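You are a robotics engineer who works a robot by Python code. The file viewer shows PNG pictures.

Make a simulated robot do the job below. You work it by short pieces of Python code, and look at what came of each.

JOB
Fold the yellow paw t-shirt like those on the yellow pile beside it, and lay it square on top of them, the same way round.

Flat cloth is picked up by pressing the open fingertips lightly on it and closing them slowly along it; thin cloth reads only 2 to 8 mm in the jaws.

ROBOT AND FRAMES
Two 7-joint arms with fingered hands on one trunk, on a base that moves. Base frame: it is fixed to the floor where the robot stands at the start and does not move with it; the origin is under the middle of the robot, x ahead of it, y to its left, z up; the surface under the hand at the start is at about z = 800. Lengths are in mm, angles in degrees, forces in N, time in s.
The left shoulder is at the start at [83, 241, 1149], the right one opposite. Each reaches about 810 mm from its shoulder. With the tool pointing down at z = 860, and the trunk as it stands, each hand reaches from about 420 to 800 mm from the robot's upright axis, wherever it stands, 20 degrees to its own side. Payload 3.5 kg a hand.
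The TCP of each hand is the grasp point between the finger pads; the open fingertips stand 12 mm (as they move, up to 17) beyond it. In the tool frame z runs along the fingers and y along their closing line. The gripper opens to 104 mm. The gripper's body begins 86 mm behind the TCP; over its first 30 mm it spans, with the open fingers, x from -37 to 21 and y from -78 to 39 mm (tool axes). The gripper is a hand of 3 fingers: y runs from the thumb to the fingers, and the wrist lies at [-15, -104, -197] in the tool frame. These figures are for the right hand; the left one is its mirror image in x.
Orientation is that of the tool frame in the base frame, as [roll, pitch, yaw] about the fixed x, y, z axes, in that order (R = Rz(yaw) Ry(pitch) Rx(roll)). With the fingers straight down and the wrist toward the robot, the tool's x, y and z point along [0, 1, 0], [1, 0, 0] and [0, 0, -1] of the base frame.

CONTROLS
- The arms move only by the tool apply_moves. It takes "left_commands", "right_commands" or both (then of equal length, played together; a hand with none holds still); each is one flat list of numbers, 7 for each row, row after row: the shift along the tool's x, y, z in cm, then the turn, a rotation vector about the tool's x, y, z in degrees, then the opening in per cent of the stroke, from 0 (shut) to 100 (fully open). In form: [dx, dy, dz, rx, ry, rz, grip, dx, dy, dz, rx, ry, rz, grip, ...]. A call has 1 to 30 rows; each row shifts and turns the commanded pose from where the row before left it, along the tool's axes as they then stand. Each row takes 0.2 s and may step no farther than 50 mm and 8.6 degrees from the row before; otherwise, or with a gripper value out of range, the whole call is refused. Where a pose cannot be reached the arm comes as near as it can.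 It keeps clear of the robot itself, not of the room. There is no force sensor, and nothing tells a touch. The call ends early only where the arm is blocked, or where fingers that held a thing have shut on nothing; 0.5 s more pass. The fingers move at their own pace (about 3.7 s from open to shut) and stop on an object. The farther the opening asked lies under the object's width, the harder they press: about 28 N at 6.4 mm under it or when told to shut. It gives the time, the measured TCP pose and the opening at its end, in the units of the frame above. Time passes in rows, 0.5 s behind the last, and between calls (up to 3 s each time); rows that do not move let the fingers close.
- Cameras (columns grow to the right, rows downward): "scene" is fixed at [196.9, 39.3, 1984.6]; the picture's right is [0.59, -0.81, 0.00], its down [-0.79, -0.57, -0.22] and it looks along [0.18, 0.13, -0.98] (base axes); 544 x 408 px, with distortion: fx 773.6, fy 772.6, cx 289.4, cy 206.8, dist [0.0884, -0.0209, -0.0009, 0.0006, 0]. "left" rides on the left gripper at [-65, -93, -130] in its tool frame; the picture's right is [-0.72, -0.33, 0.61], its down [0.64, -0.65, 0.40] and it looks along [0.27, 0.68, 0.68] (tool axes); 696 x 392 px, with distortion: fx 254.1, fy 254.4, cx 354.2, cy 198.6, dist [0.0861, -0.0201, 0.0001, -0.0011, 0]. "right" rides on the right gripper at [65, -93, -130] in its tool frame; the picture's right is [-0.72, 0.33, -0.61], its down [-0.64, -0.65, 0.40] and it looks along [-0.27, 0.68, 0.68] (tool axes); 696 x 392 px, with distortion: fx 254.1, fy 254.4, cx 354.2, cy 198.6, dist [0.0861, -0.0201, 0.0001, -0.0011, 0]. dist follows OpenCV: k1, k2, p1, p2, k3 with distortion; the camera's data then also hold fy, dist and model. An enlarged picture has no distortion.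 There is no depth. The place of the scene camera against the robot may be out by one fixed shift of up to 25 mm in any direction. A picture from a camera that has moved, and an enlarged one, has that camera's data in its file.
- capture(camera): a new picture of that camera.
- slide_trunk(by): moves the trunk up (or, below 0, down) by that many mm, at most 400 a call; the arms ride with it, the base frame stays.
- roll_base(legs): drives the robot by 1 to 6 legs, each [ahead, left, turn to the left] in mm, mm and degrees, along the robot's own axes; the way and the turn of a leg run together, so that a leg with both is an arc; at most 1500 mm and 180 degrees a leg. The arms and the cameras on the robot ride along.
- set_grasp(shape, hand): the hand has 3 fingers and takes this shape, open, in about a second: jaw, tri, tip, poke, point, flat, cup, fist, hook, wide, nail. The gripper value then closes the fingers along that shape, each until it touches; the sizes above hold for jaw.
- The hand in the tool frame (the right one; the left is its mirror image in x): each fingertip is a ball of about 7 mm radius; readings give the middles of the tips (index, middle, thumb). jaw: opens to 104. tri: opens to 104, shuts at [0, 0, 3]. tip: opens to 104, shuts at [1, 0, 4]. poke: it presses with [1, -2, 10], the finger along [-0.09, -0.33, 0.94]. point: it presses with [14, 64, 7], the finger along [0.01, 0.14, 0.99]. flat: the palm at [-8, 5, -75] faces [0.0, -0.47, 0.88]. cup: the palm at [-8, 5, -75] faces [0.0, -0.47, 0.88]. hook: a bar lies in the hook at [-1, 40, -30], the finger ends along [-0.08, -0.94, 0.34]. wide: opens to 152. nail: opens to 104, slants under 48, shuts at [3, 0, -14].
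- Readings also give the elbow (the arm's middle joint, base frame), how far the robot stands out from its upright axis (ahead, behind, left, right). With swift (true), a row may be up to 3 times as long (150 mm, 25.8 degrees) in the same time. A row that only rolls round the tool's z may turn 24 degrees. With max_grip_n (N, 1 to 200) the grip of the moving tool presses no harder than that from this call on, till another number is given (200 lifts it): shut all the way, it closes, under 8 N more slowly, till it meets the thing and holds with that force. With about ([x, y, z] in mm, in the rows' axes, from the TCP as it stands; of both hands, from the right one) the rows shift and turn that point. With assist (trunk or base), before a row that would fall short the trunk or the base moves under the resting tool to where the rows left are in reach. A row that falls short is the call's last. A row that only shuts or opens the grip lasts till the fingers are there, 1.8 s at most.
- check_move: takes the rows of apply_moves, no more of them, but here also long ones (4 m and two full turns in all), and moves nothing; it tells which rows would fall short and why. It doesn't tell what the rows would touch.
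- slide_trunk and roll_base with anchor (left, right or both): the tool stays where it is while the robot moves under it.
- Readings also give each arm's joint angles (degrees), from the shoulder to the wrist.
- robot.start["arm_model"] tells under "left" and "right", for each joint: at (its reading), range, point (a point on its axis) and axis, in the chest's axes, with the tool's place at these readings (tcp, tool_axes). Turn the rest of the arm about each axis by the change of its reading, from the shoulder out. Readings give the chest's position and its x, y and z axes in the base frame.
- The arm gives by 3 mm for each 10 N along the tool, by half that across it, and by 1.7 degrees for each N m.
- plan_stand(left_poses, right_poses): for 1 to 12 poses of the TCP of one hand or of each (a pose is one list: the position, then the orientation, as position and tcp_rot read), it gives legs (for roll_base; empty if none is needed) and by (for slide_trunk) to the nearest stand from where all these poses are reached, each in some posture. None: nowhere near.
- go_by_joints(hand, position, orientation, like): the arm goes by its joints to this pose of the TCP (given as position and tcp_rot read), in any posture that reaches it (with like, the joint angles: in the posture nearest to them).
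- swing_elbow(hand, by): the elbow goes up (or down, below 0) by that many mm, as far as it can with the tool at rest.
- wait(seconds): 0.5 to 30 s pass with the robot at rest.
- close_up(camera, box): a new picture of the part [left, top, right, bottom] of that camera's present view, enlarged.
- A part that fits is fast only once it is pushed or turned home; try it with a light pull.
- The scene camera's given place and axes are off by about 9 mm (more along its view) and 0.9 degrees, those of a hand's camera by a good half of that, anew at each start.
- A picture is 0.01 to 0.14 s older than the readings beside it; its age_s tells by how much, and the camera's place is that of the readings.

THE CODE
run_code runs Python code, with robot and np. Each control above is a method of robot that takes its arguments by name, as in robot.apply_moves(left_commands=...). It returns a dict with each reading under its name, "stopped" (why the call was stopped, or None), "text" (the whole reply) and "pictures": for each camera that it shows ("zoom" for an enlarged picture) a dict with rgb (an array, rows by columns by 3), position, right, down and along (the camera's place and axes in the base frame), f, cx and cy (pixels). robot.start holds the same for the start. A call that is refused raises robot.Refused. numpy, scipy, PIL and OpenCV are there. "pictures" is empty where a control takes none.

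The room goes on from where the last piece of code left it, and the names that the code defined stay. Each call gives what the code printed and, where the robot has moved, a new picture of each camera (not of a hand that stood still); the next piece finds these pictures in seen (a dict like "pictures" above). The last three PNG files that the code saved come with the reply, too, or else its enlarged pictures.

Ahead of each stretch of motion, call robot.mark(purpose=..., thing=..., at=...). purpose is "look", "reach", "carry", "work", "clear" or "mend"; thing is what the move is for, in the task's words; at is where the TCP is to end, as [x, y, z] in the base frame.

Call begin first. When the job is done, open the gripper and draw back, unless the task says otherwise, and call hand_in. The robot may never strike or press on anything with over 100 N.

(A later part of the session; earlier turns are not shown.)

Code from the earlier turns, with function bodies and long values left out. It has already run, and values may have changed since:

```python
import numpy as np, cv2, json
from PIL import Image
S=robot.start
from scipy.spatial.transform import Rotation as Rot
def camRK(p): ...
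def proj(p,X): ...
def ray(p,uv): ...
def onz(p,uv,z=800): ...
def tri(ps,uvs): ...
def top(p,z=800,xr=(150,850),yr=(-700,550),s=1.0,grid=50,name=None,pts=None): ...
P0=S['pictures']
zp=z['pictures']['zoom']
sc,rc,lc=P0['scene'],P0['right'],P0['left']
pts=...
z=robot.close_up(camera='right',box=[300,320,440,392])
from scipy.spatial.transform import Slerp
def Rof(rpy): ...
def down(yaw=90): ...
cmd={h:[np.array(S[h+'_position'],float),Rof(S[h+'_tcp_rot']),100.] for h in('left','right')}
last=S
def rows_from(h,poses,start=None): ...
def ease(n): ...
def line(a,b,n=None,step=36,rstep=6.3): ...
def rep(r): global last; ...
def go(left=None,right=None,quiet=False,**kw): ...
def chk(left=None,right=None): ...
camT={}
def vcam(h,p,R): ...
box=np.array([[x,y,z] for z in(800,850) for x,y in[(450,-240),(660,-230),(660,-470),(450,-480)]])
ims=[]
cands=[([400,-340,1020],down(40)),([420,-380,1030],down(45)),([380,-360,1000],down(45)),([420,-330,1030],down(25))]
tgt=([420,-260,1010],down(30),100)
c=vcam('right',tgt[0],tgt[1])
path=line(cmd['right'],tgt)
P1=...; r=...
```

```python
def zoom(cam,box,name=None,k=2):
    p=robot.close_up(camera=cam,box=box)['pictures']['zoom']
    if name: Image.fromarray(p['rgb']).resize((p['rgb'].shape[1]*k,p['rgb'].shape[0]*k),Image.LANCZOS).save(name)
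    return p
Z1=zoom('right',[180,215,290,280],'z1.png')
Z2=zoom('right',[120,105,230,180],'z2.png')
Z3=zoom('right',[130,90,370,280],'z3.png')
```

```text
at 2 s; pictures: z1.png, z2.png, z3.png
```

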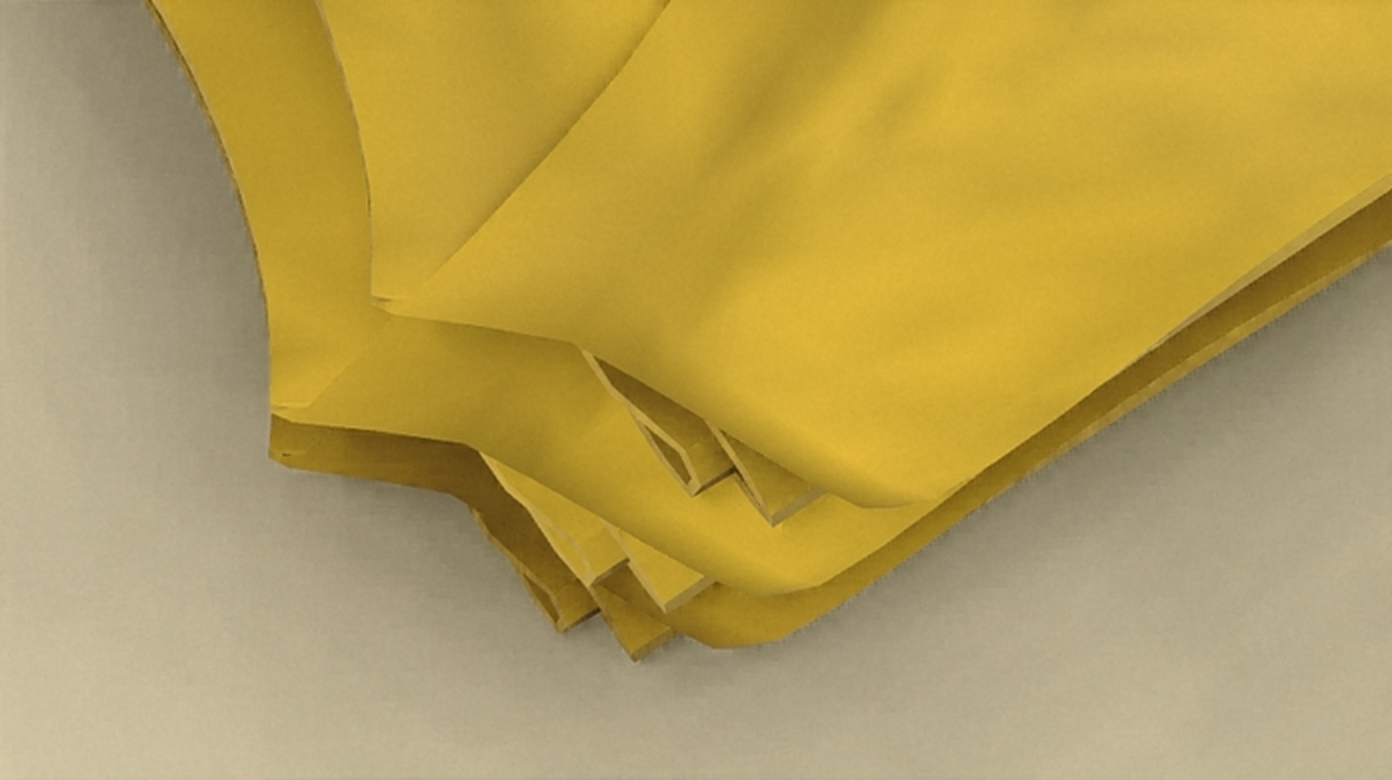

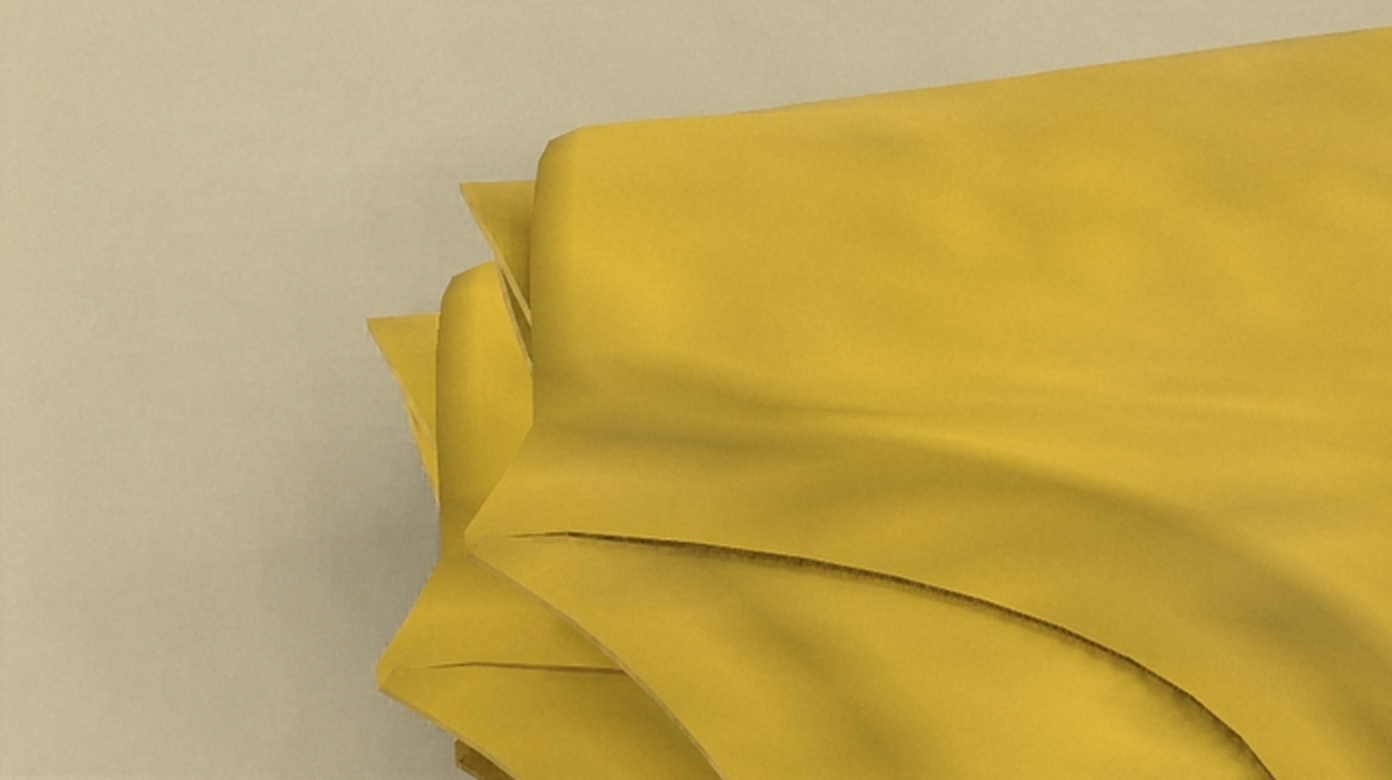

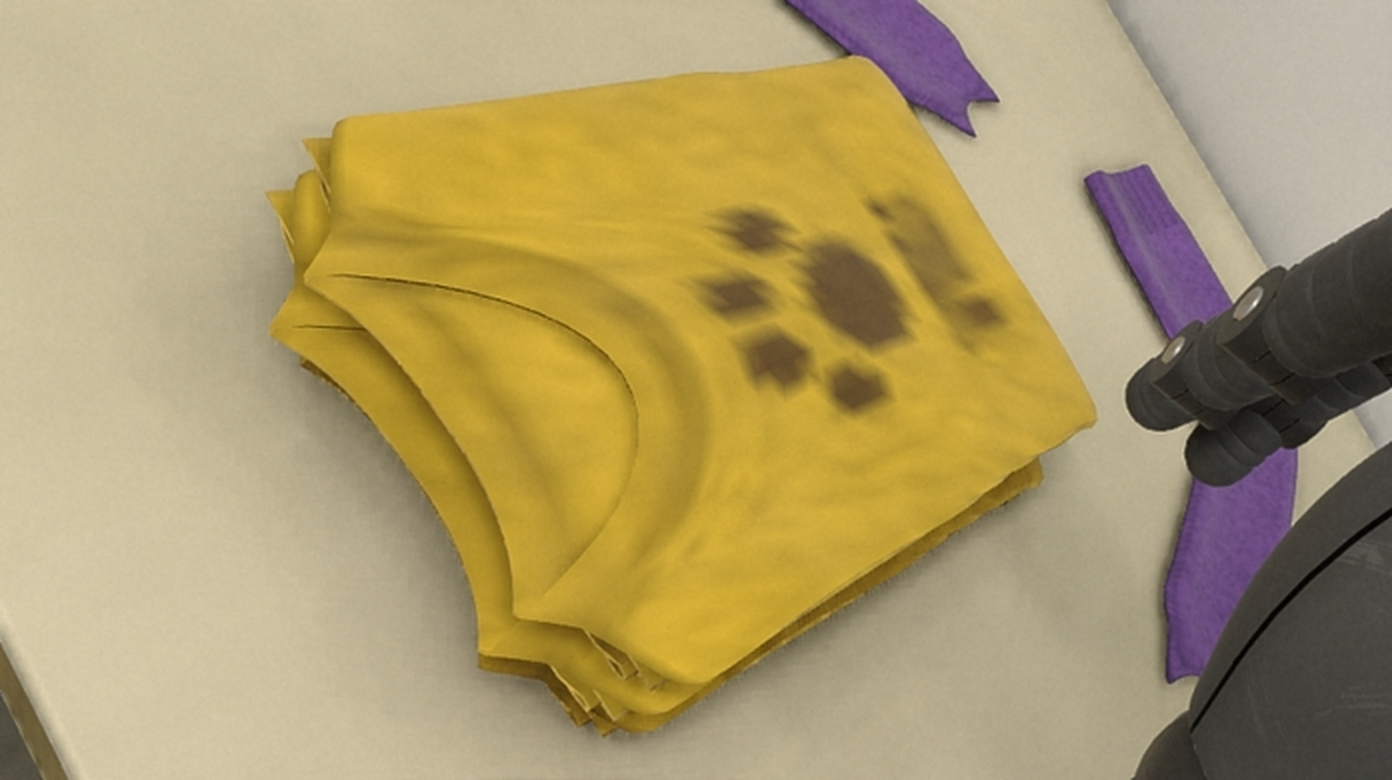

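```python
zb=z['pictures']['zoom']
m=[((480,62),(758,230)),((437,95),(735,297)),((426,167),(775,360)),((460,241),(857,388)),((508,170),(855,293)),((587,275),(980,312)),((170,188),(515,613))]
for a,b in m:
    X,e=tri([zb,Z3],[a,np.array(b)/2]);print(X.round(1),np.round(e,1))
print('sock');
for a,b in [((679,117),(975,136))]:
    X,e=tri([zb,Z3],[a,np.array(b)/2]);print(X.round(1),np.round(e,1))
for a,b in [((437,287),(975,136)),((452,281),(999,99)),((466,338),(1085,177))]:
    X,e=tri([zp,Z3],[a,np.array(b)/2]);print(X.round(1),np.round(e,1))
Z4=zoom('right',[300,270,520,392],'z1.png')
print(onz(P1,(365,375),0),onz(P1,(365,375),300),onz(P1,(400,372),0))
Z5=zoom('scene',[170,330,370,408],'z2.png')
SC1=robot.capture(camera='scene')['pictures']['scene']
top(SC1,xr=(200,850),yr=(-200,450),s=1.6,name='t.png')
```

```text
[ 580.7 -339.2  868. ] [0.1 0.1]
[ 556.3 -316.6  874.4] [0.4 0.4]
[ 533.3 -319.3  874.4] [0.2 0.2]
[ 519.  -342.2  873.5] [0.1 0.1]
[ 551.  -359.5  872.2] [0.5 0.5]
[ 533.5 -401.5  877.7] [0.2 0.2]
[ 487.3 -230.4  863.5] [1.3 1.3]
sock
[ 637.1 -496.   831.9] [0.5 0.5]
[ 626.  -476.7  849.8] [1.4 1.4]
[ 656.5 -523.3  832.4] [0.4 0.4]
[ 593.9 -516.9  860.3] [0.5 0.5]
[[-180.70746282 -872.54735652    0.        ]] [[ -19.82753407 -681.31451459  300.        ]] [[ -312.93474394 -1066.88748333     0.        ]]
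at 2 s; pictures: z1.png, z2.png, t.png
```

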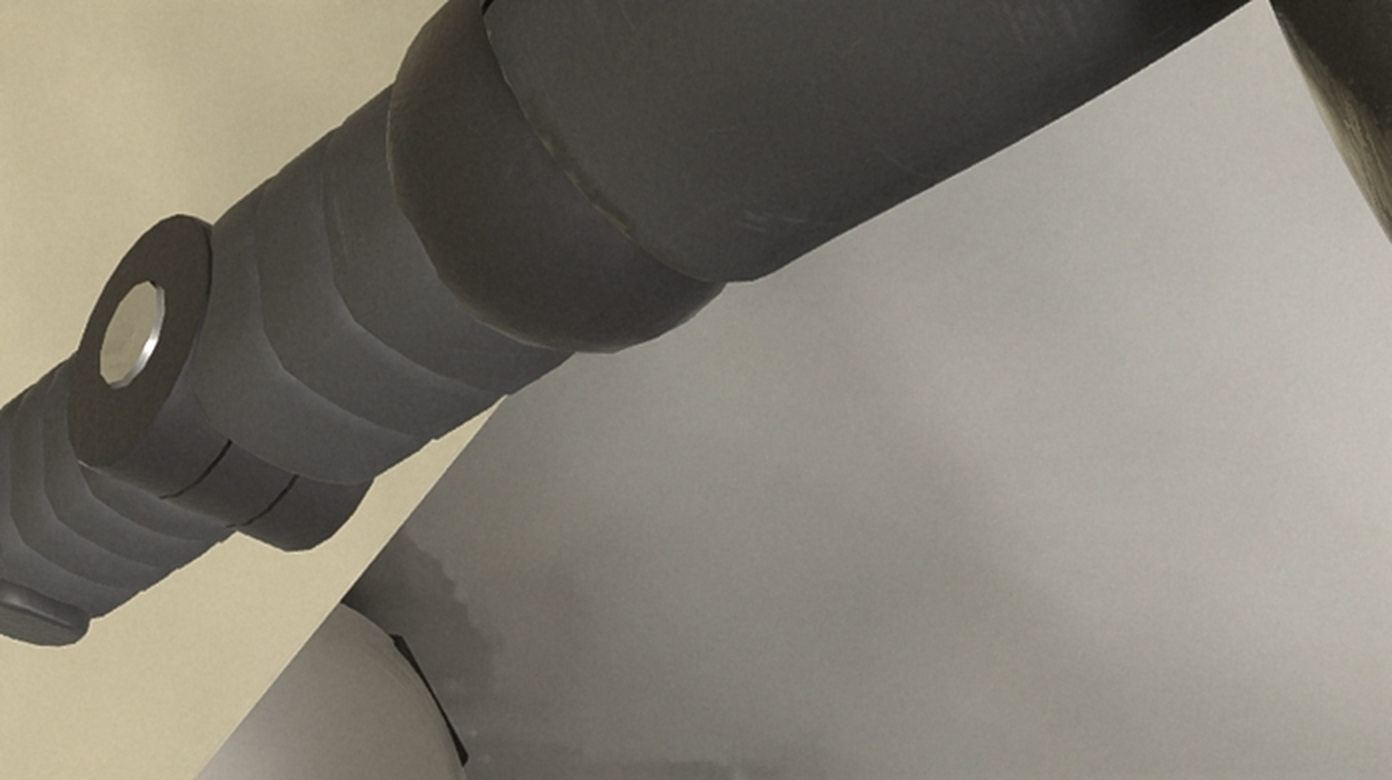

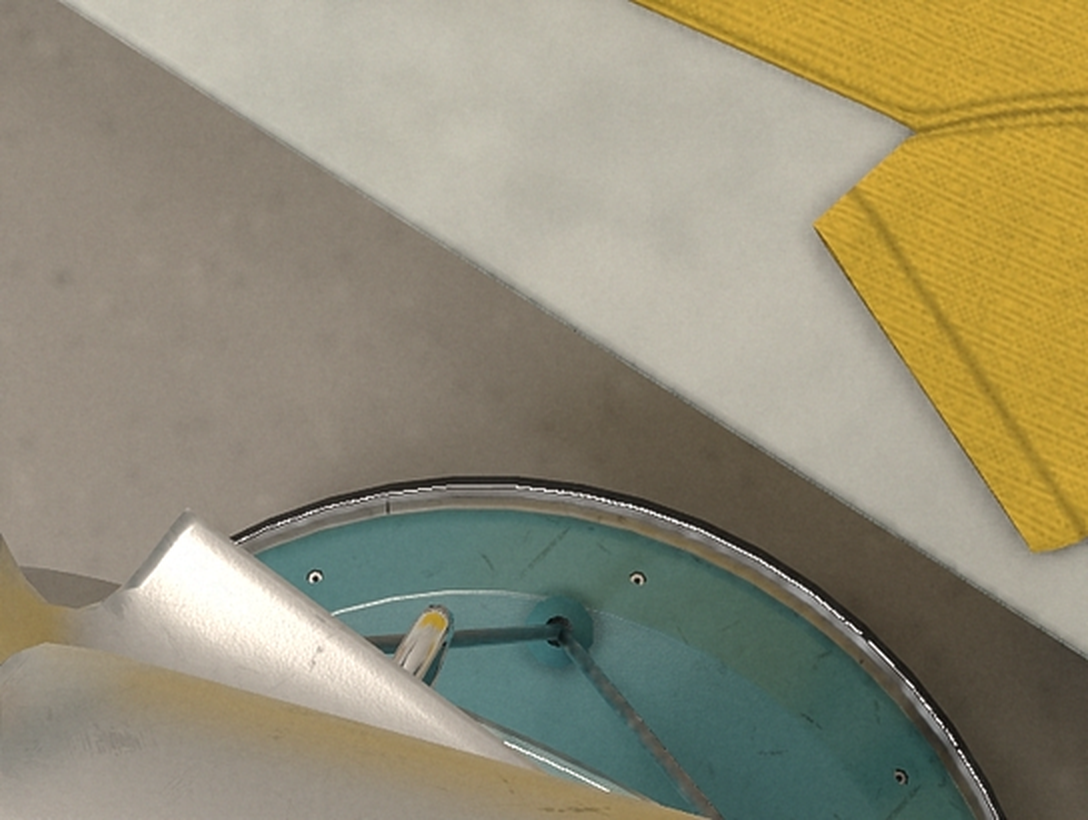

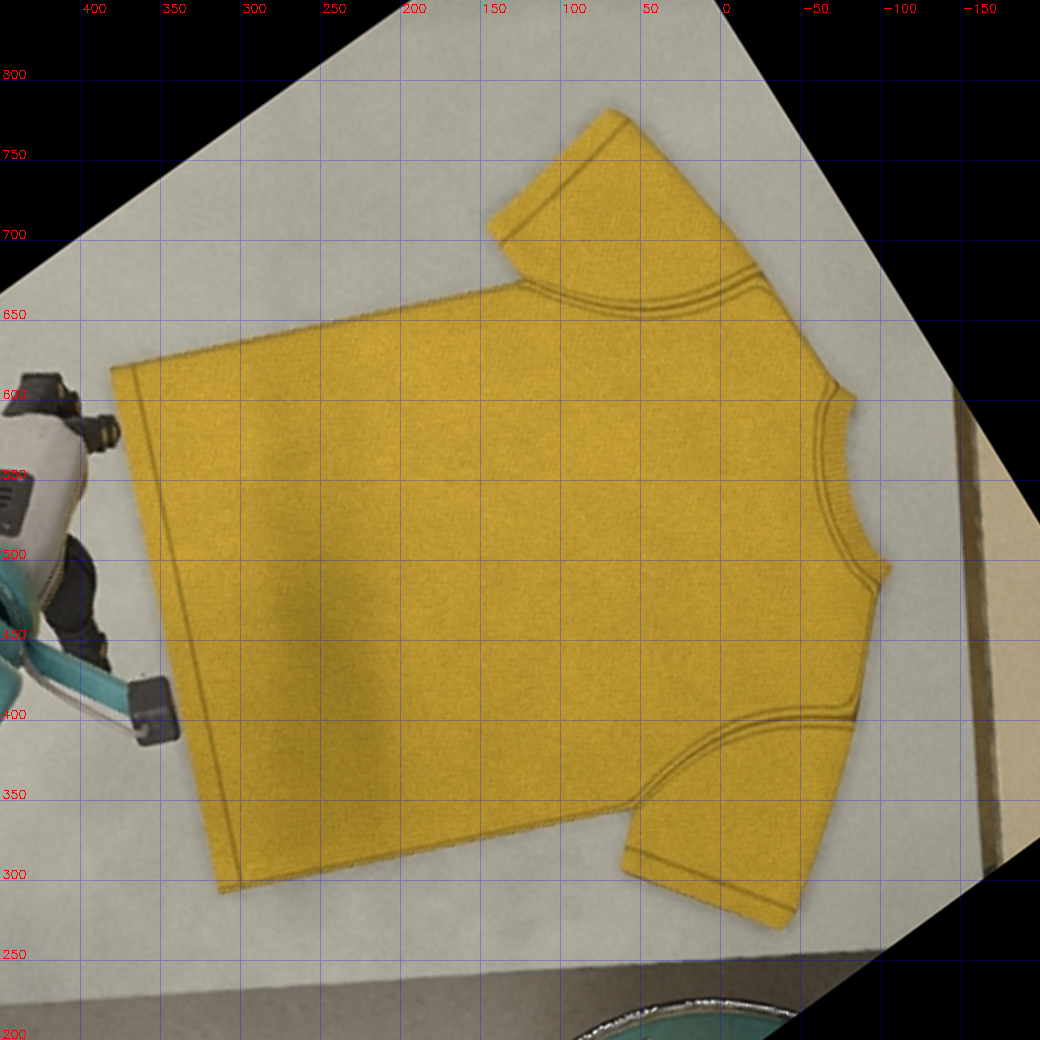

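```python
L1=zoom('left',[440,0,620,125],'z1.png')
L2=zoom('left',[290,140,450,392],'z2.png')
C1=zoom('scene',[390,50,544,230],'z3.png')
```

```text
at 2 s; pictures: z1.png, z2.png, z3.png
```

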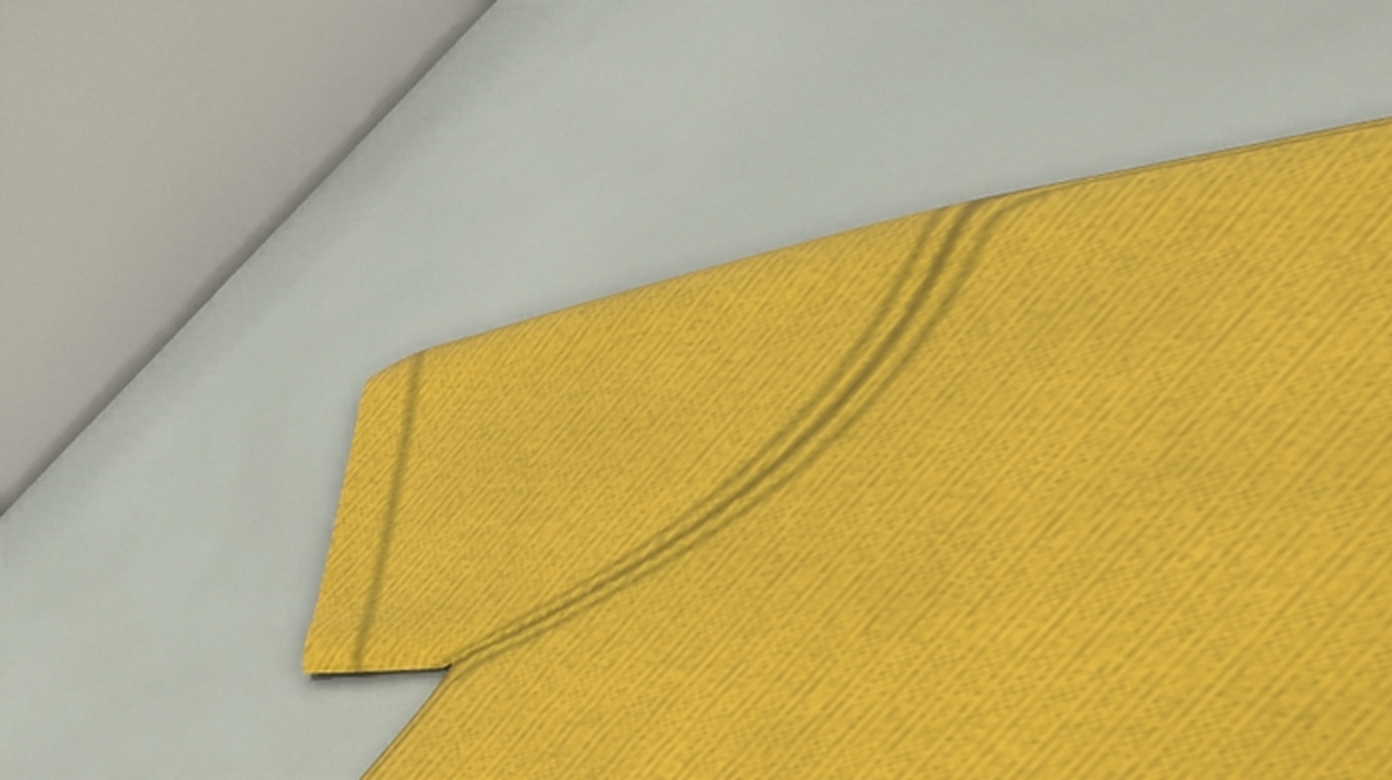

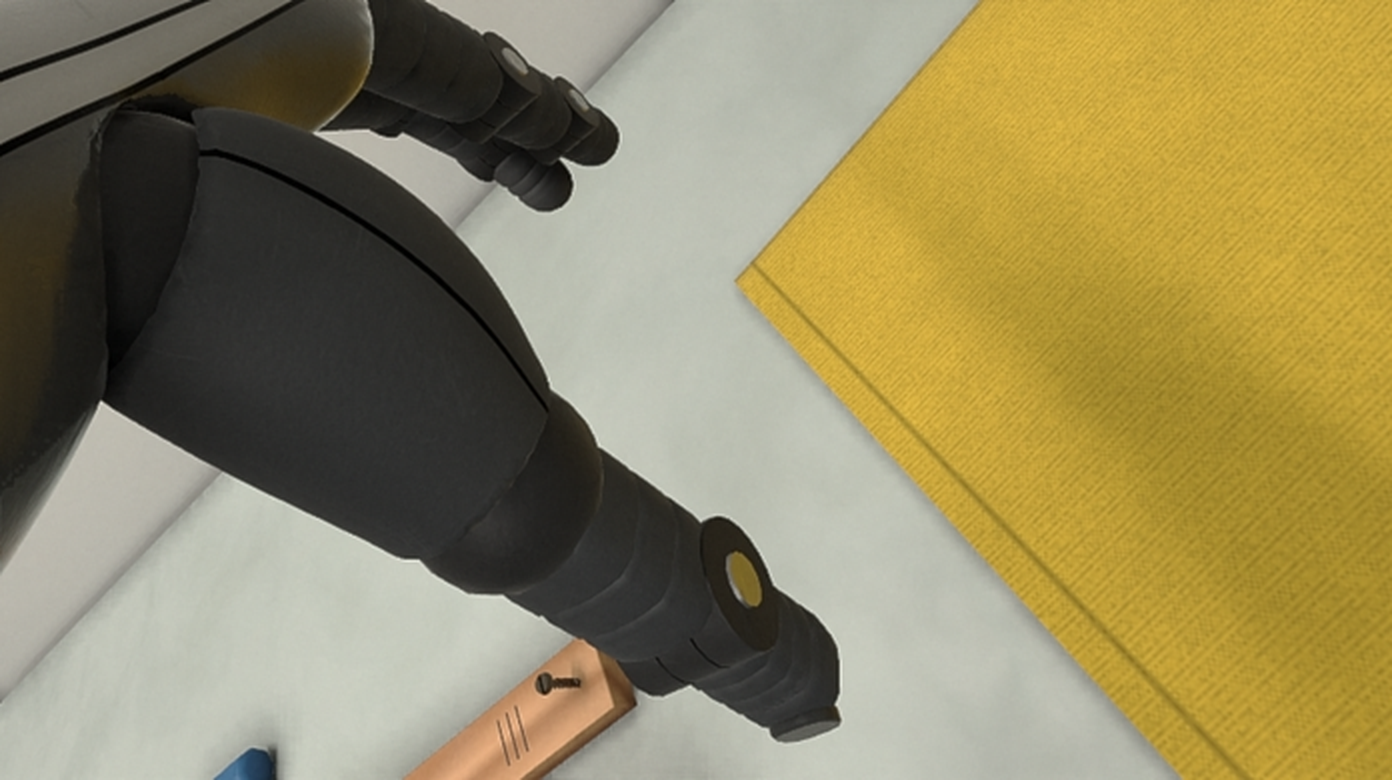

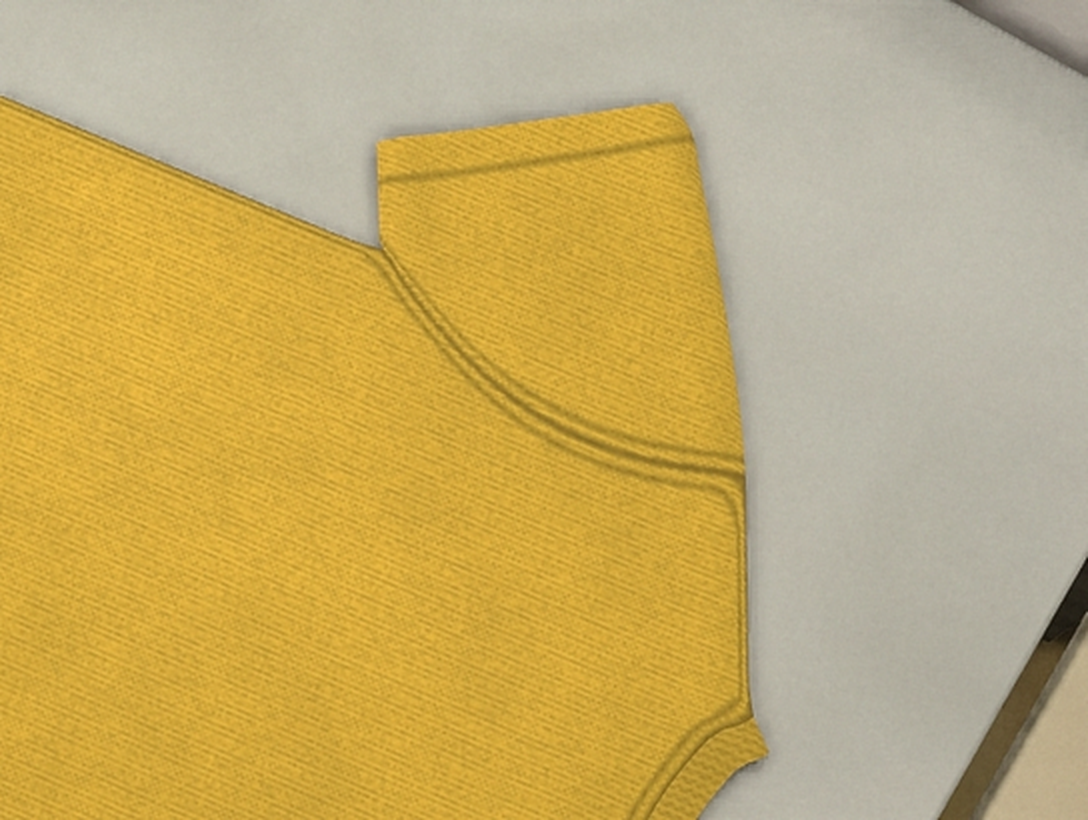

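```python
C2=zoom('scene',[120,10,300,145],'z1.png')
im=Image.fromarray(P0['right']['rgb'][110:340,170:420]).resize((1250,1150),Image.BICUBIC);im.save('z2.png')
Z6=zoom('right',[270,150,420,380],'z3.png')
print(last['left_fingertips'],last['right_fingertips'])
```

```text
[[-5.6, 57.4, 3.1], [10.9, 59.2, 3.9], [-0.1, -58.9, 1.4]] [[5.8, 58.0, 3.2], [-11.4, 58.9, 4.1], [0.2, -59.7, 2.4]]
at 2 s; pictures: z1.png, z2.png, z3.png
```

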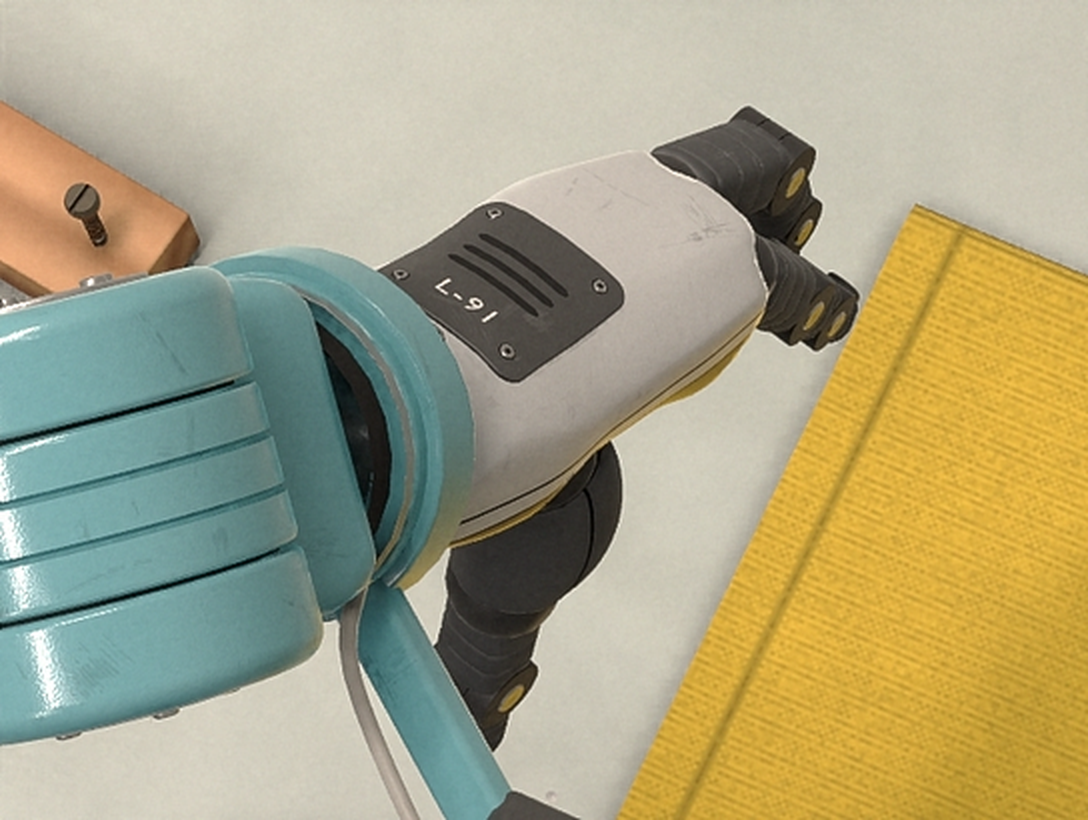

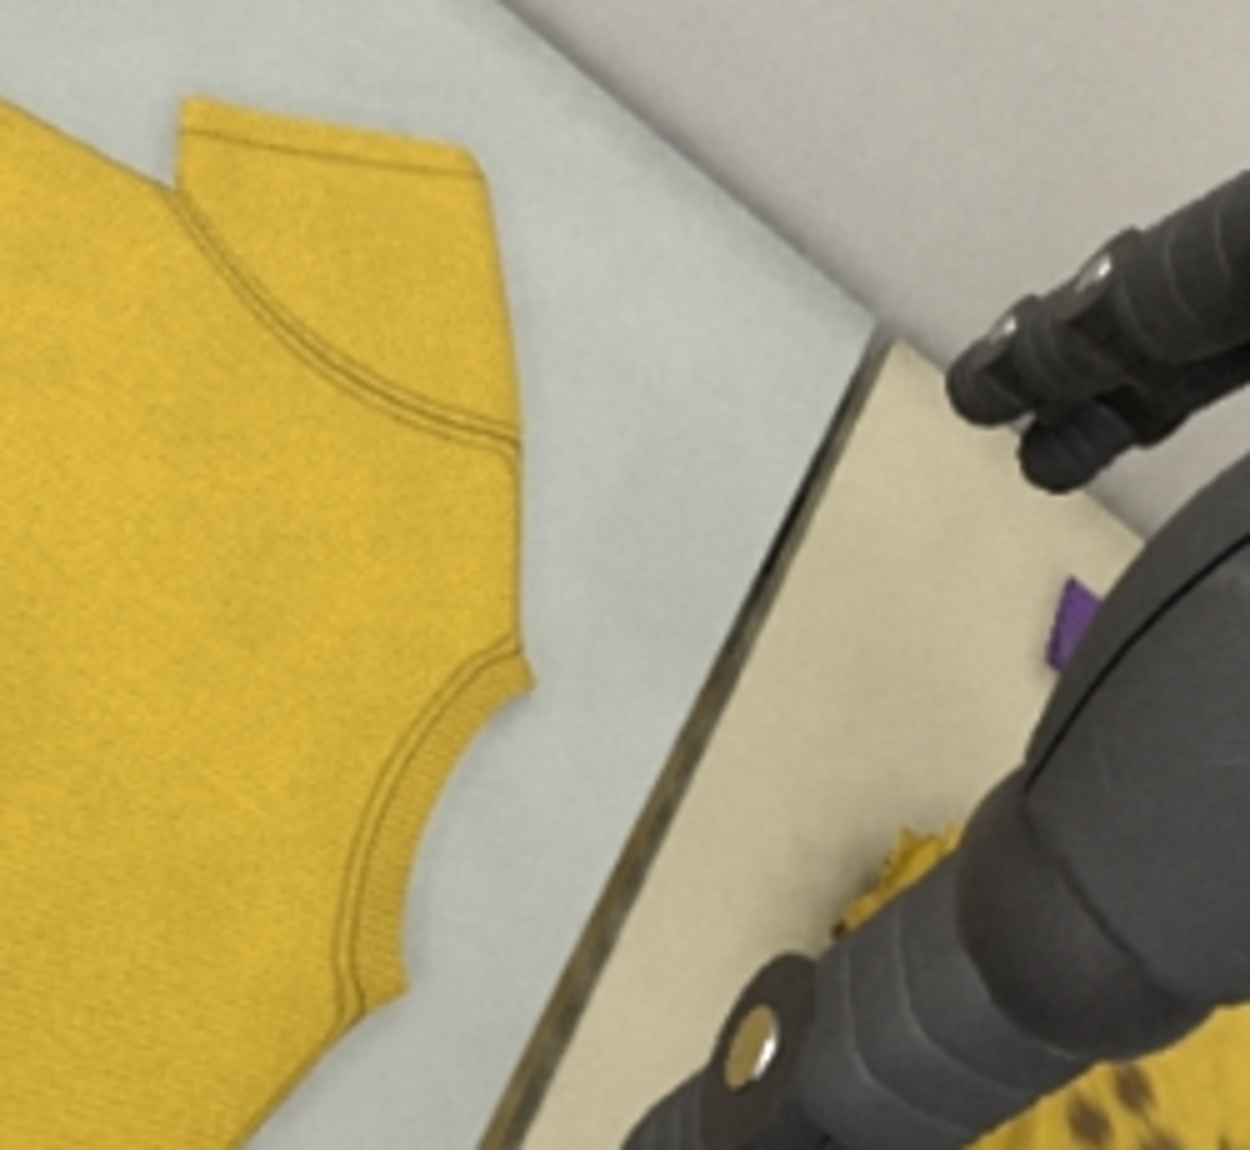

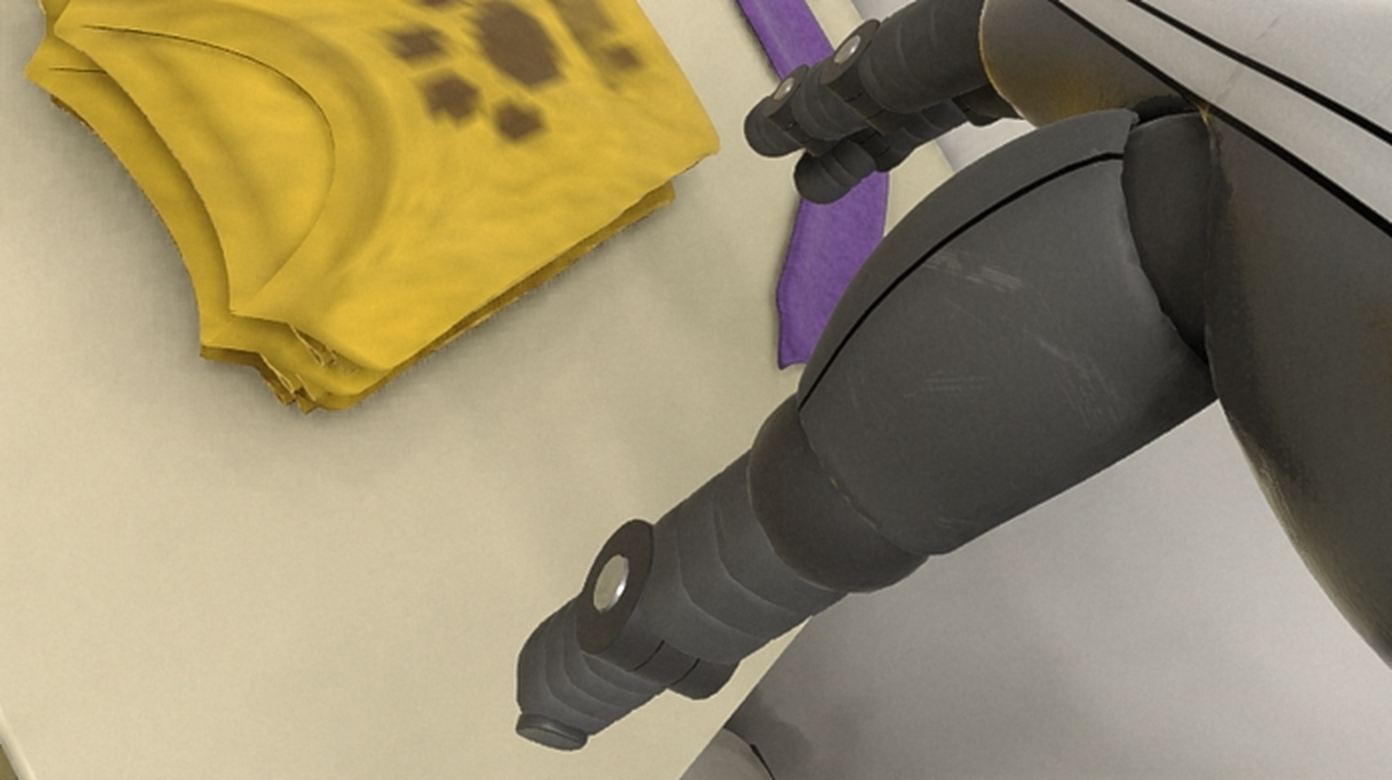

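```python
from scipy.optimize import least_squares
h2=lambda u,v:((u+.5)/2-.5,(v+.5)/2-.5)
r5=lambda u,v:(170+(u+.5)/5-.5,110+(v+.5)/5-.5)
def corr(p,x):
    q=dict(p);R=np.array([p['right'],p['down'],p['along']],float)
    q['position']=np.array(p['position'])+x[:3]@R
    R2=Rot.from_rotvec(np.radians(x[3:])).as_matrix()@R
    q['right'],q['down'],q['along']=R2
    return q
OBS=[]  # name, camkey, pic, uv, sigma(px)
def ob(n,k,p,uv,s=1.0): OBS.append((n,k,p,np.array(uv,float),s))
for n,a,b,c in [('slvLow',(303,668),(377,141),(183,98)),('pitF',(452,664),(383,247),(176,190)),('stLow',(359,668),(378,182),(180,130)),('stUp',(419,352),(694,138),(484,177)),('shF',(972,200),(746,472),(521,443))]:
    s=3 if n in('stUp','shF') else 1.2
    ob(n,'left',L1,h2(*a),s);ob(n,'scene',C1,h2(*b),s);ob(n,'right',rc,r5(*c),s/2)
ob('colF','scene',C1,h2(768,755));ob('colF','right',rc,r5(535,686),.6)
ob('colN','scene',SC1,(481.5,278.5),.7);ob('colN','right',rc,r5(408,992),.6)
ob('pitN','scene',SC1,(339,296),.8);ob('pitN','right',rc,(10,373.5),1)
for n,a,b in [('hemF',(735,282),(917,204)),('hemFs',(753,262),(962,228)),('screw',(543,683),(81,198))]:
    ob(n,'left',L2,h2(*a));ob(n,'scene',C2,h2(*b))
for i,(a,b) in enumerate(m[:6]):
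    ob(f'paw{i}','right',zb,a,3);ob(f'paw{i}','right',Z3,h2(*b),2)
ob('sockT','right',zb,(679,117),2);ob('sockT','right',Z3,h2(975,136),1)
ob('sockT2','right',zp,(452,281),1);ob('sockT2','right',Z3,h2(999,99),1)
ob('sockC','right',rc,r5(1072,577),.8);ob('sockC','right',P1,h2(258,32),.8)
KN=[]
def tipw(r,h,i): return np.array(r[h+'_position'])+Rof(r[h+'_tcp_rot']).apply(r[h+'_fingertips'][i])
KN+=[('left',L2,tipw(last,'left',0),h2(592,139),3),('left',L2,tipw(last,'left',1),h2(546,184),3),('right',Z6,tipw(last,'right',0),h2(772,128),3),('right',Z6,tipw(last,'right',1),h2(822,176),3)]
for k,p,X,uv,s in KN: print(k,proj(p,X),uv)
flat=['pitF','colF','colN','pitN','hemF','hemFs']
def BA(zprior=(803,30)):
    names=sorted({o[0] for o in OBS});ck=['left','right','scene']
    X0=[tri([o[2] for o in OBS if o[0]==n],[o[3] for o in OBS if o[0]==n])[0] for n in names]
    def res(v):
        C={k:v[6*i:6*i+6] for i,k in enumerate(ck)};zt=v[18];X=dict(zip(names,v[19:].reshape(-1,3)));r=[]
        for n,k,p,uv,s in OBS: r+=list((proj(corr(p,C[k]),X[n])[0]-uv)/s)
        for k,p,Xk,uv,s in KN: r+=list((proj(corr(p,C[k]),Xk)[0]-uv)/s)
        for k in ck: r+=list(C[k]/(np.array([12,12,14,.55,.55,.55]) if k=='scene' else np.array([3,3,3.5,.33,.33,.33])))
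        for n in flat: r.append((X[n][2]-zt)/1.5)
        r.append((zt-zprior[0])/zprior[1])
        return np.array(r)
    so=least_squares(res,np.r_[np.zeros(18),805,np.ravel(X0)],loss='soft_l1',f_scale=2)
    v=so.x;cov=np.linalg.inv(so.jac.T@so.jac)
    C={k:v[6*i:6*i+6] for i,k in enumerate(ck)}
    print('cost',so.cost,'zt',v[18],'+-',cov[18,18]**.5);print({k:c.round(2) for k,c in C.items()})
    X=dict(zip(names,v[19:].reshape(-1,3)))
    for n in names: print(n,X[n].round(1))
    return C,X
CC,XX=BA()
```

```text
left [[306.21627236  81.14138723]] (295.75, 69.25)
left [[284.16991201  99.81139991]] (272.75, 91.75)
right [[386.63016328  69.38141649]] (385.75, 63.75)
right [[410.94732525  92.03402489]] (410.75, 87.75)
cost 8.641369679579231 zt 812.5968584500265 +- 5.301290007024975
{'left': array([4.58, 3.73, 6.57, 0.18, 0.1 , 0.11]), 'right': array([ 0.96,  2.76,  0.02, -0.11,  0.17, -0.09]), 'scene': array([-4.21, -4.84, 14.46,  0.09,  0.22, -0.03])}
colF [591.5 -73.  812.6]
colN [488.7 -94.  812.7]
hemF [610.8 384.1 812.3]
hemFs [612.3 370.  812.7]
paw0 [ 577.7 -336.6  869.9]
paw1 [ 553.7 -314.6  875.9]
paw2 [ 530.4 -316.6  876.8]
paw3 [ 516.5 -339.5  875.7]
paw4 [ 548.  -356.4  874.5]
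paw5 [ 531.  -398.6  879.1]
pitF [665.5 131.2 812.5]
pitN [341.8  64.1 812.8]
screw [472.4 546.9 853.8]
shF [669.  -14.2 814.2]
slvLow [695.3 153.8 816.9]
sockC [ 815.9 -274.7  814.3]
sockT [ 634.2 -492.5  833.2]
sockT2 [ 652.  -516.9  835.7]
stLow [683.4 145.4 815.5]
stUp [761.6  66.3 814.6]
at 2 s; pictures: none, as the robot has not moved
```

```python
def cs(p,k='scene'): return corr(p,CC[k])
im=top(cs(SC1),z=811,xr=(200,850),yr=(-200,450),s=2,grid=0)
hsv=cv2.cvtColor(im,cv2.COLOR_RGB2HSV);mk=((hsv[...,1]>125)&(hsv[...,0]>15)&(hsv[...,0]<35)&(hsv[...,2]>90)).astype(np.uint8)
cn=max(cv2.findContours(mk,cv2.RETR_EXTERNAL,cv2.CHAIN_APPROX_NONE)[0],key=cv2.contourArea)
ap=cv2.approxPolyDP(cn,5,True)[:,0]
W=np.c_[850-ap[:,1]/2,450-ap[:,0]/2];print(W)
Zp=cs(Z3,'right')
top(Zp,z=873,xr=(420,690),yr=(-490,-180),s=3.5,grid=25,name='t.png')
for n,uv in dict(farSh=(338,120),farFold=(868,56),nearFold=(1098,425),nearSh=(705,686),colF=(305,275),colN=(515,613)).items():
    print(n,onz(Zp,h2(*uv),870).round(1),onz(Zp,h2(*uv),862).round(1))
AM=S['arm_model']
def fk(h,q):
    m=AM[h];R=np.eye(3);t=np.zeros(3);pts=[];axs=[]
    for i in range(7):
        a=np.array(m['axis'][i]);a=a/np.linalg.norm(a);p=np.array(m['point'][i])
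        pts.append(R@p+t);axs.append(R@a)
        Ri=Rot.from_rotvec(a*np.radians(q[i]-m['at'][i])).as_matrix()
        t=R@(p-Ri@p)+t;R=R@Ri
    return R@np.array(m['tcp'])+t,R@np.array(m['tool_axes']).T,np.array(pts),np.array(axs)
Cp=np.array(last['chest position']);CR=np.array(last['chest axes']).T
p,R,pts,_=fk('right',last['right_joint angles']);print(CR@p+Cp,Rot.from_matrix(CR@R).as_euler('xyz',degrees=True),(pts@CR.T+Cp).round())
```

```text
[[767.5  74.5]
 [768.5  80. ]
 [699.  153. ]
 [667.  133. ]
 [663.  136.5]
 [610.5 384. ]
 [576.  380. ]
 [290.5 316. ]
 [341.   65.5]
 [303.   70. ]
 [268.5 -22.5]
 [278.5 -34.5]
 [375.5 -66.5]
 [467.  -83. ]
 [488.  -92.5]
 [510.  -76. ]
 [535.  -67. ]
 [572.5 -64.5]
 [592.5 -71. ]
 [610.  -52.5]
 [692.5   3.5]]
farSh [[ 622.1 -236.4  870. ]] [[ 627.9 -239.   862. ]]
farFold [[ 646.6 -417.6  870. ]] [[ 653.2 -425.7  862. ]]
nearFold [[ 480.9 -435.   870. ]] [[ 482.5 -443.6  862. ]]
nearSh [[ 451.4 -260.4  870. ]] [[ 452.1 -263.8  862. ]]
colF [[ 579.1 -215.7  870. ]] [[ 583.6 -217.8  862. ]]
colN [[ 485.2 -227.4  870. ]] [[ 487.  -229.8  862. ]]
[ 420.75776458 -260.48901328 1009.76893111] [ 1.79838793e+02 -1.65282732e-01  2.99977899e+01] [[  83. -173. 1149.]
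 [  83. -240. 1149.]
 [ 134. -305. 1185.]
 [ 277. -438. 1271.]
 [ 320. -357. 1257.]
 [ 355. -177. 1207.]
 [ 371. -206. 1163.]]
at 2 s; pictures: t.png
```

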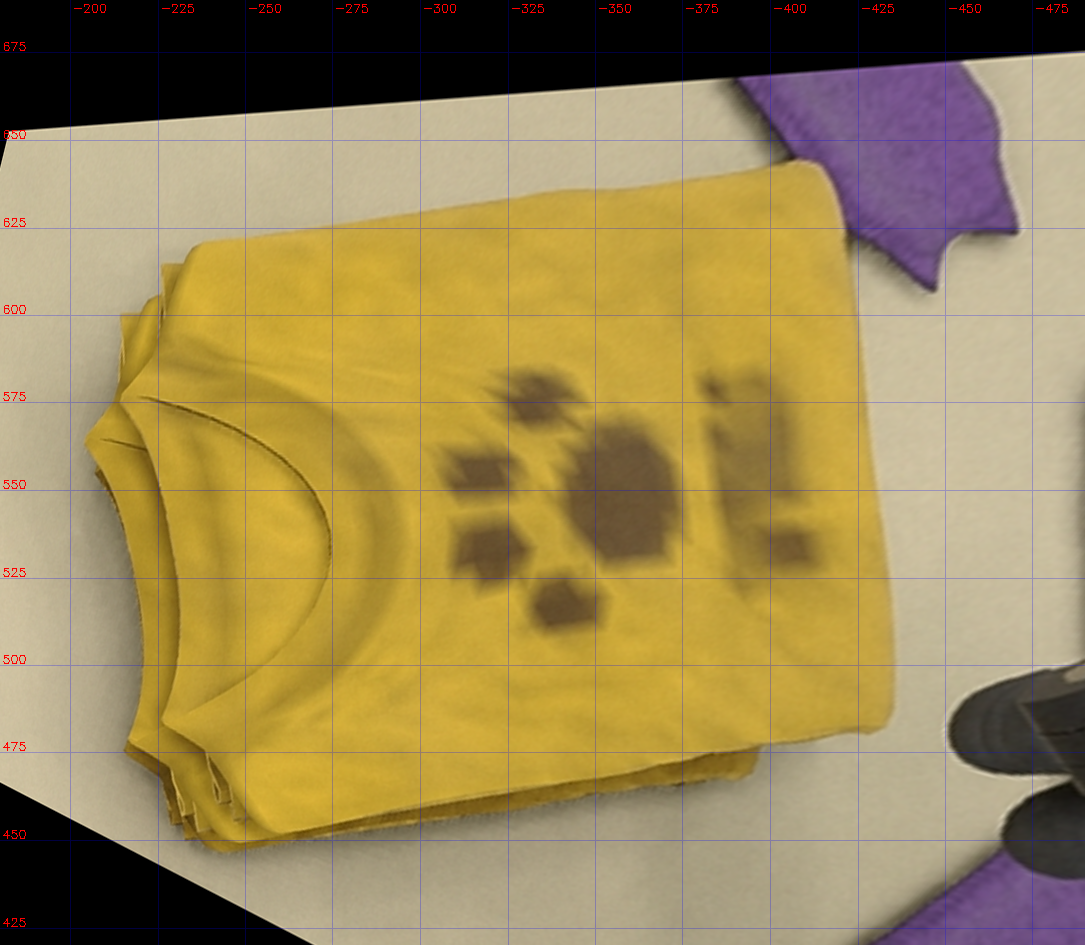

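```python
O=np.array([450.5,350.]);ang=12.0
U=np.array([np.sin(np.radians(ang)),-np.cos(np.radians(ang))]);V=np.array([np.cos(np.radians(ang)),np.sin(np.radians(ang))])
def uvw(u,v,z): return np.r_[O+u*U+v*V,z]
def touv(p): p=np.atleast_2d(p)[:,:2]-O; return np.c_[p@U,p@V]
print(touv(W).round())
def chest(bx,by,hd,dz=0):
    Rz=Rot.from_euler('z',hd,degrees=True).as_matrix()
    return np.array([bx,by,0])+Rz@np.array([58,0,1152.2+dz]),Rz@CR
def ik(h,p,R,ch,q0,iters=60):
    lo,hi=np.array(AM[h]['range']).T;q=np.array(q0,float)
    pt=ch[1].T@(np.array(p)-ch[0]);Rt=ch[1].T@R.as_matrix()
    for it in range(iters):
        a,B,pts,ax=fk(h,q)
        e=np.r_[(pt-a)/300,Rot.from_matrix(Rt@B.T).as_rotvec()]
        J=np.r_[np.cross(ax,a-pts).T/300,ax.T]
        s=(q-(lo+hi)/2)/((hi-lo)/2)
        w=np.where(np.abs(s)>0.985,0.05,1.0)
        Jw=J*w;Jp=w[:,None]*(Jw.T@np.linalg.inv(Jw@Jw.T+1e-4*np.eye(6)))
        dq=Jp@e+(np.eye(7)-Jp@J)@(-0.25*s**5 if it<iters-8 else 0*s)
        dq*=min(1,0.3/(np.abs(dq).max()+1e-9));q=np.clip(q+np.degrees(dq),lo,hi)
    a,B,pts,ax=fk(h,q)
    return q,np.linalg.norm(a-pt)+3*np.degrees(Rot.from_matrix(Rt@B.T).magnitude()),np.minimum(q-lo,hi-q).min(),pts@ch[1].T+ch[0]
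def test(h,poses,ch,q0=None,v=True):
    q=S[h+'_joint angles'] if q0 is None else q0;out=[]
    for p,R in poses:
        q,e,mg,pts=ik(h,p,R,ch,q);out.append((round(e,1),round(mg)))
        if v: print('   ',h,np.round(p),q.round(),round(e,1),round(mg),'elb',pts[3].round())
    return out
Y=90+ang
nearL=[(uvw(18,-147,815),down(Y)),(uvw(18,-91,865),down(Y)),(uvw(18,-20,820),down(Y))]
nearR=[(uvw(305,-222,815),down(Y)),(uvw(305,-91,930),down(Y)),(uvw(305,70,825),down(Y))]
farL=[(uvw(18,147,815),down(Y)),(uvw(18,20,820),down(Y))]
farR=[(uvw(305,222,815),down(Y)),(uvw(305,91,930),down(Y)),(uvw(305,-70,825),down(Y))]
for vb in(-640,-670,-700):
    b=uvw(140,vb,0);print('near',b.round());ch=chest(b[0],b[1],ang);test('left',nearL,ch);test('right',nearR,ch)
b=uvw(60,-485,0);print('far',b.round());ch=chest(b[0],b[1],ang);test('left',farL,ch);test('right',farR,ch)
pz=lambda L:[list(map(float,p))+list(map(float,R.as_euler('xyz',degrees=True))) for p,R in L]
print(robot.plan_stand(left_poses=pz(nearL),right_poses=pz(nearR))['text'])
print(robot.plan_stand(left_poses=pz(farL),right_poses=pz(farR))['text'])
print(onz(cs(SC1),[(10,162),(200,290),(385,402)],805))
```

```text
[[ 335.  253.]
 [ 330.  255.]
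 [ 244.  202.]
 [ 257.  167.]
 [ 253.  163.]
 [   0.  164.]
 [  -3.  129.]
 [  -0. -164.]
 [ 256. -166.]
 [ 243. -202.]
 [ 327. -255.]
 [ 340. -248.]
 [ 392. -160.]
 [ 427.  -74.]
 [ 441.  -55.]
 [ 429.  -30.]
 [ 425.   -4.]
 [ 431.   33.]
 [ 441.   51.]
 [ 427.   72.]
 [ 389.  165.]]
near [-146.   80.    0.]
    left [310. 302. 815.] [ 63.  37. -74. 116.  25. -85.  74.] 0.0 28 elb [ 52. 529. 997.]
    left [365. 313. 865.] [ 79.  35. -81. 107.  38. -80.  73.] 0.0 35 elb [  91.  529. 1059.]
    left [435. 328. 820.] [ 74.  26. -76.  84.  35. -69.  61.] 0.0 46 elb [ 108.  492. 1031.]
    right [297.   6. 815.] [ 66.  50. -85. 134.  22. -86.  85.] 0.0 10 elb [ 199. -310. 1029.]
    right [425.  33. 930.] [ 91.  43. -83. 112.  50. -79.  70.] 0.0 32 elb [ 249. -273. 1116.]
    right [582.  66. 825.] [ 79.  18. -72.  52.  45. -56.  40.] 0.0 41 elb [ 266. -145. 1051.]
near [-176.   74.    0.]
    left [310. 302. 815.] [ 63.  34. -72. 110.  26. -82.  70.] 0.0 33 elb [ 33. 515. 998.]
    left [365. 313. 865.] [ 79.  32. -78.  99.  38. -78.  68.] 0.0 37 elb [  70.  512. 1056.]
    left [435. 328. 820.] [ 75.  22. -74.  74.  36. -66.  55.] 0.0 45 elb [  91.  467. 1032.]
    right [297.   6. 815.] [ 68.  49. -84. 128.  25. -82.  82.] 0.0 16 elb [ 177. -309. 1033.]
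    right [425.  33. 930.] [ 91.  40. -82. 104.  50. -77.  66.] 0.0 38 elb [ 226. -265. 1112.]
    right [582.  66. 825.] [ 82.   8. -70.  30.  50. -49.  28.] 0.0 28 elb [ 238.  -97. 1066.]
near [-205.   68.    0.]
    left [310. 302. 815.] [ 64.  32. -70. 102.  27. -79.  65.] 0.0 36 elb [ 14. 498. 999.]
    left [365. 313. 865.] [ 78.  29. -75.  91.  39. -75.  62.] 0.0 40 elb [  50.  492. 1052.]
    left [435. 328. 820.] [ 76.  17. -71.  63.  38. -62.  49.] 0.0 40 elb [  76.  438. 1036.]
    right [297.   6. 815.] [ 70.  47. -83. 122.  28. -79.  79.] 0.0 22 elb [ 156. -307. 1036.]
    right [425.  33. 930.] [ 90.  37. -80.  96.  51. -75.  61.] 0.0 40 elb [ 203. -255. 1108.]
    right [582.  66. 825.] [ 86.   7. -93.  27.  70. -43.  30.] 43.6 25 elb [ 211. -100. 1076.]
far [-11. 190.   0.]
    left [598. 363. 815.] [ 72.  11. -71.  71.  28. -72.  59.] 0.0 34 elb [ 272.  528. 1014.]
    left [474. 337. 820.] [ 73.  23. -84. 106.  28. -87.  83.] 0.0 28 elb [ 250.  583. 1020.]
    right [731.  98. 815.] [ 78.  27. -74.  54.  52. -51.  33.] 0.0 50 elb [ 396.  -84. 1053.]
    right [603.  71. 930.] [ 85.  52. -75. 106.  52. -73.  55.] 0.0 38 elb [ 358. -203. 1103.]
    right [445.  37. 825.] [ 56.  67. -73. 137.  26. -74.  75.] 0.0 7 elb [ 276. -268. 1056.]
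legs: [[0.0, 75.0, 0.0], [0.0, 0.0, 15.0]]
by: 100.0
legs: [[75.0, 150.0, 0.0]]
by: 0.0
[[215.10737527 597.82656401 805.        ]
 [227.76279316 238.48594424 805.        ]
 [256.06596253 -78.55834457 805.        ]]
at 2 s; pictures: scene
```

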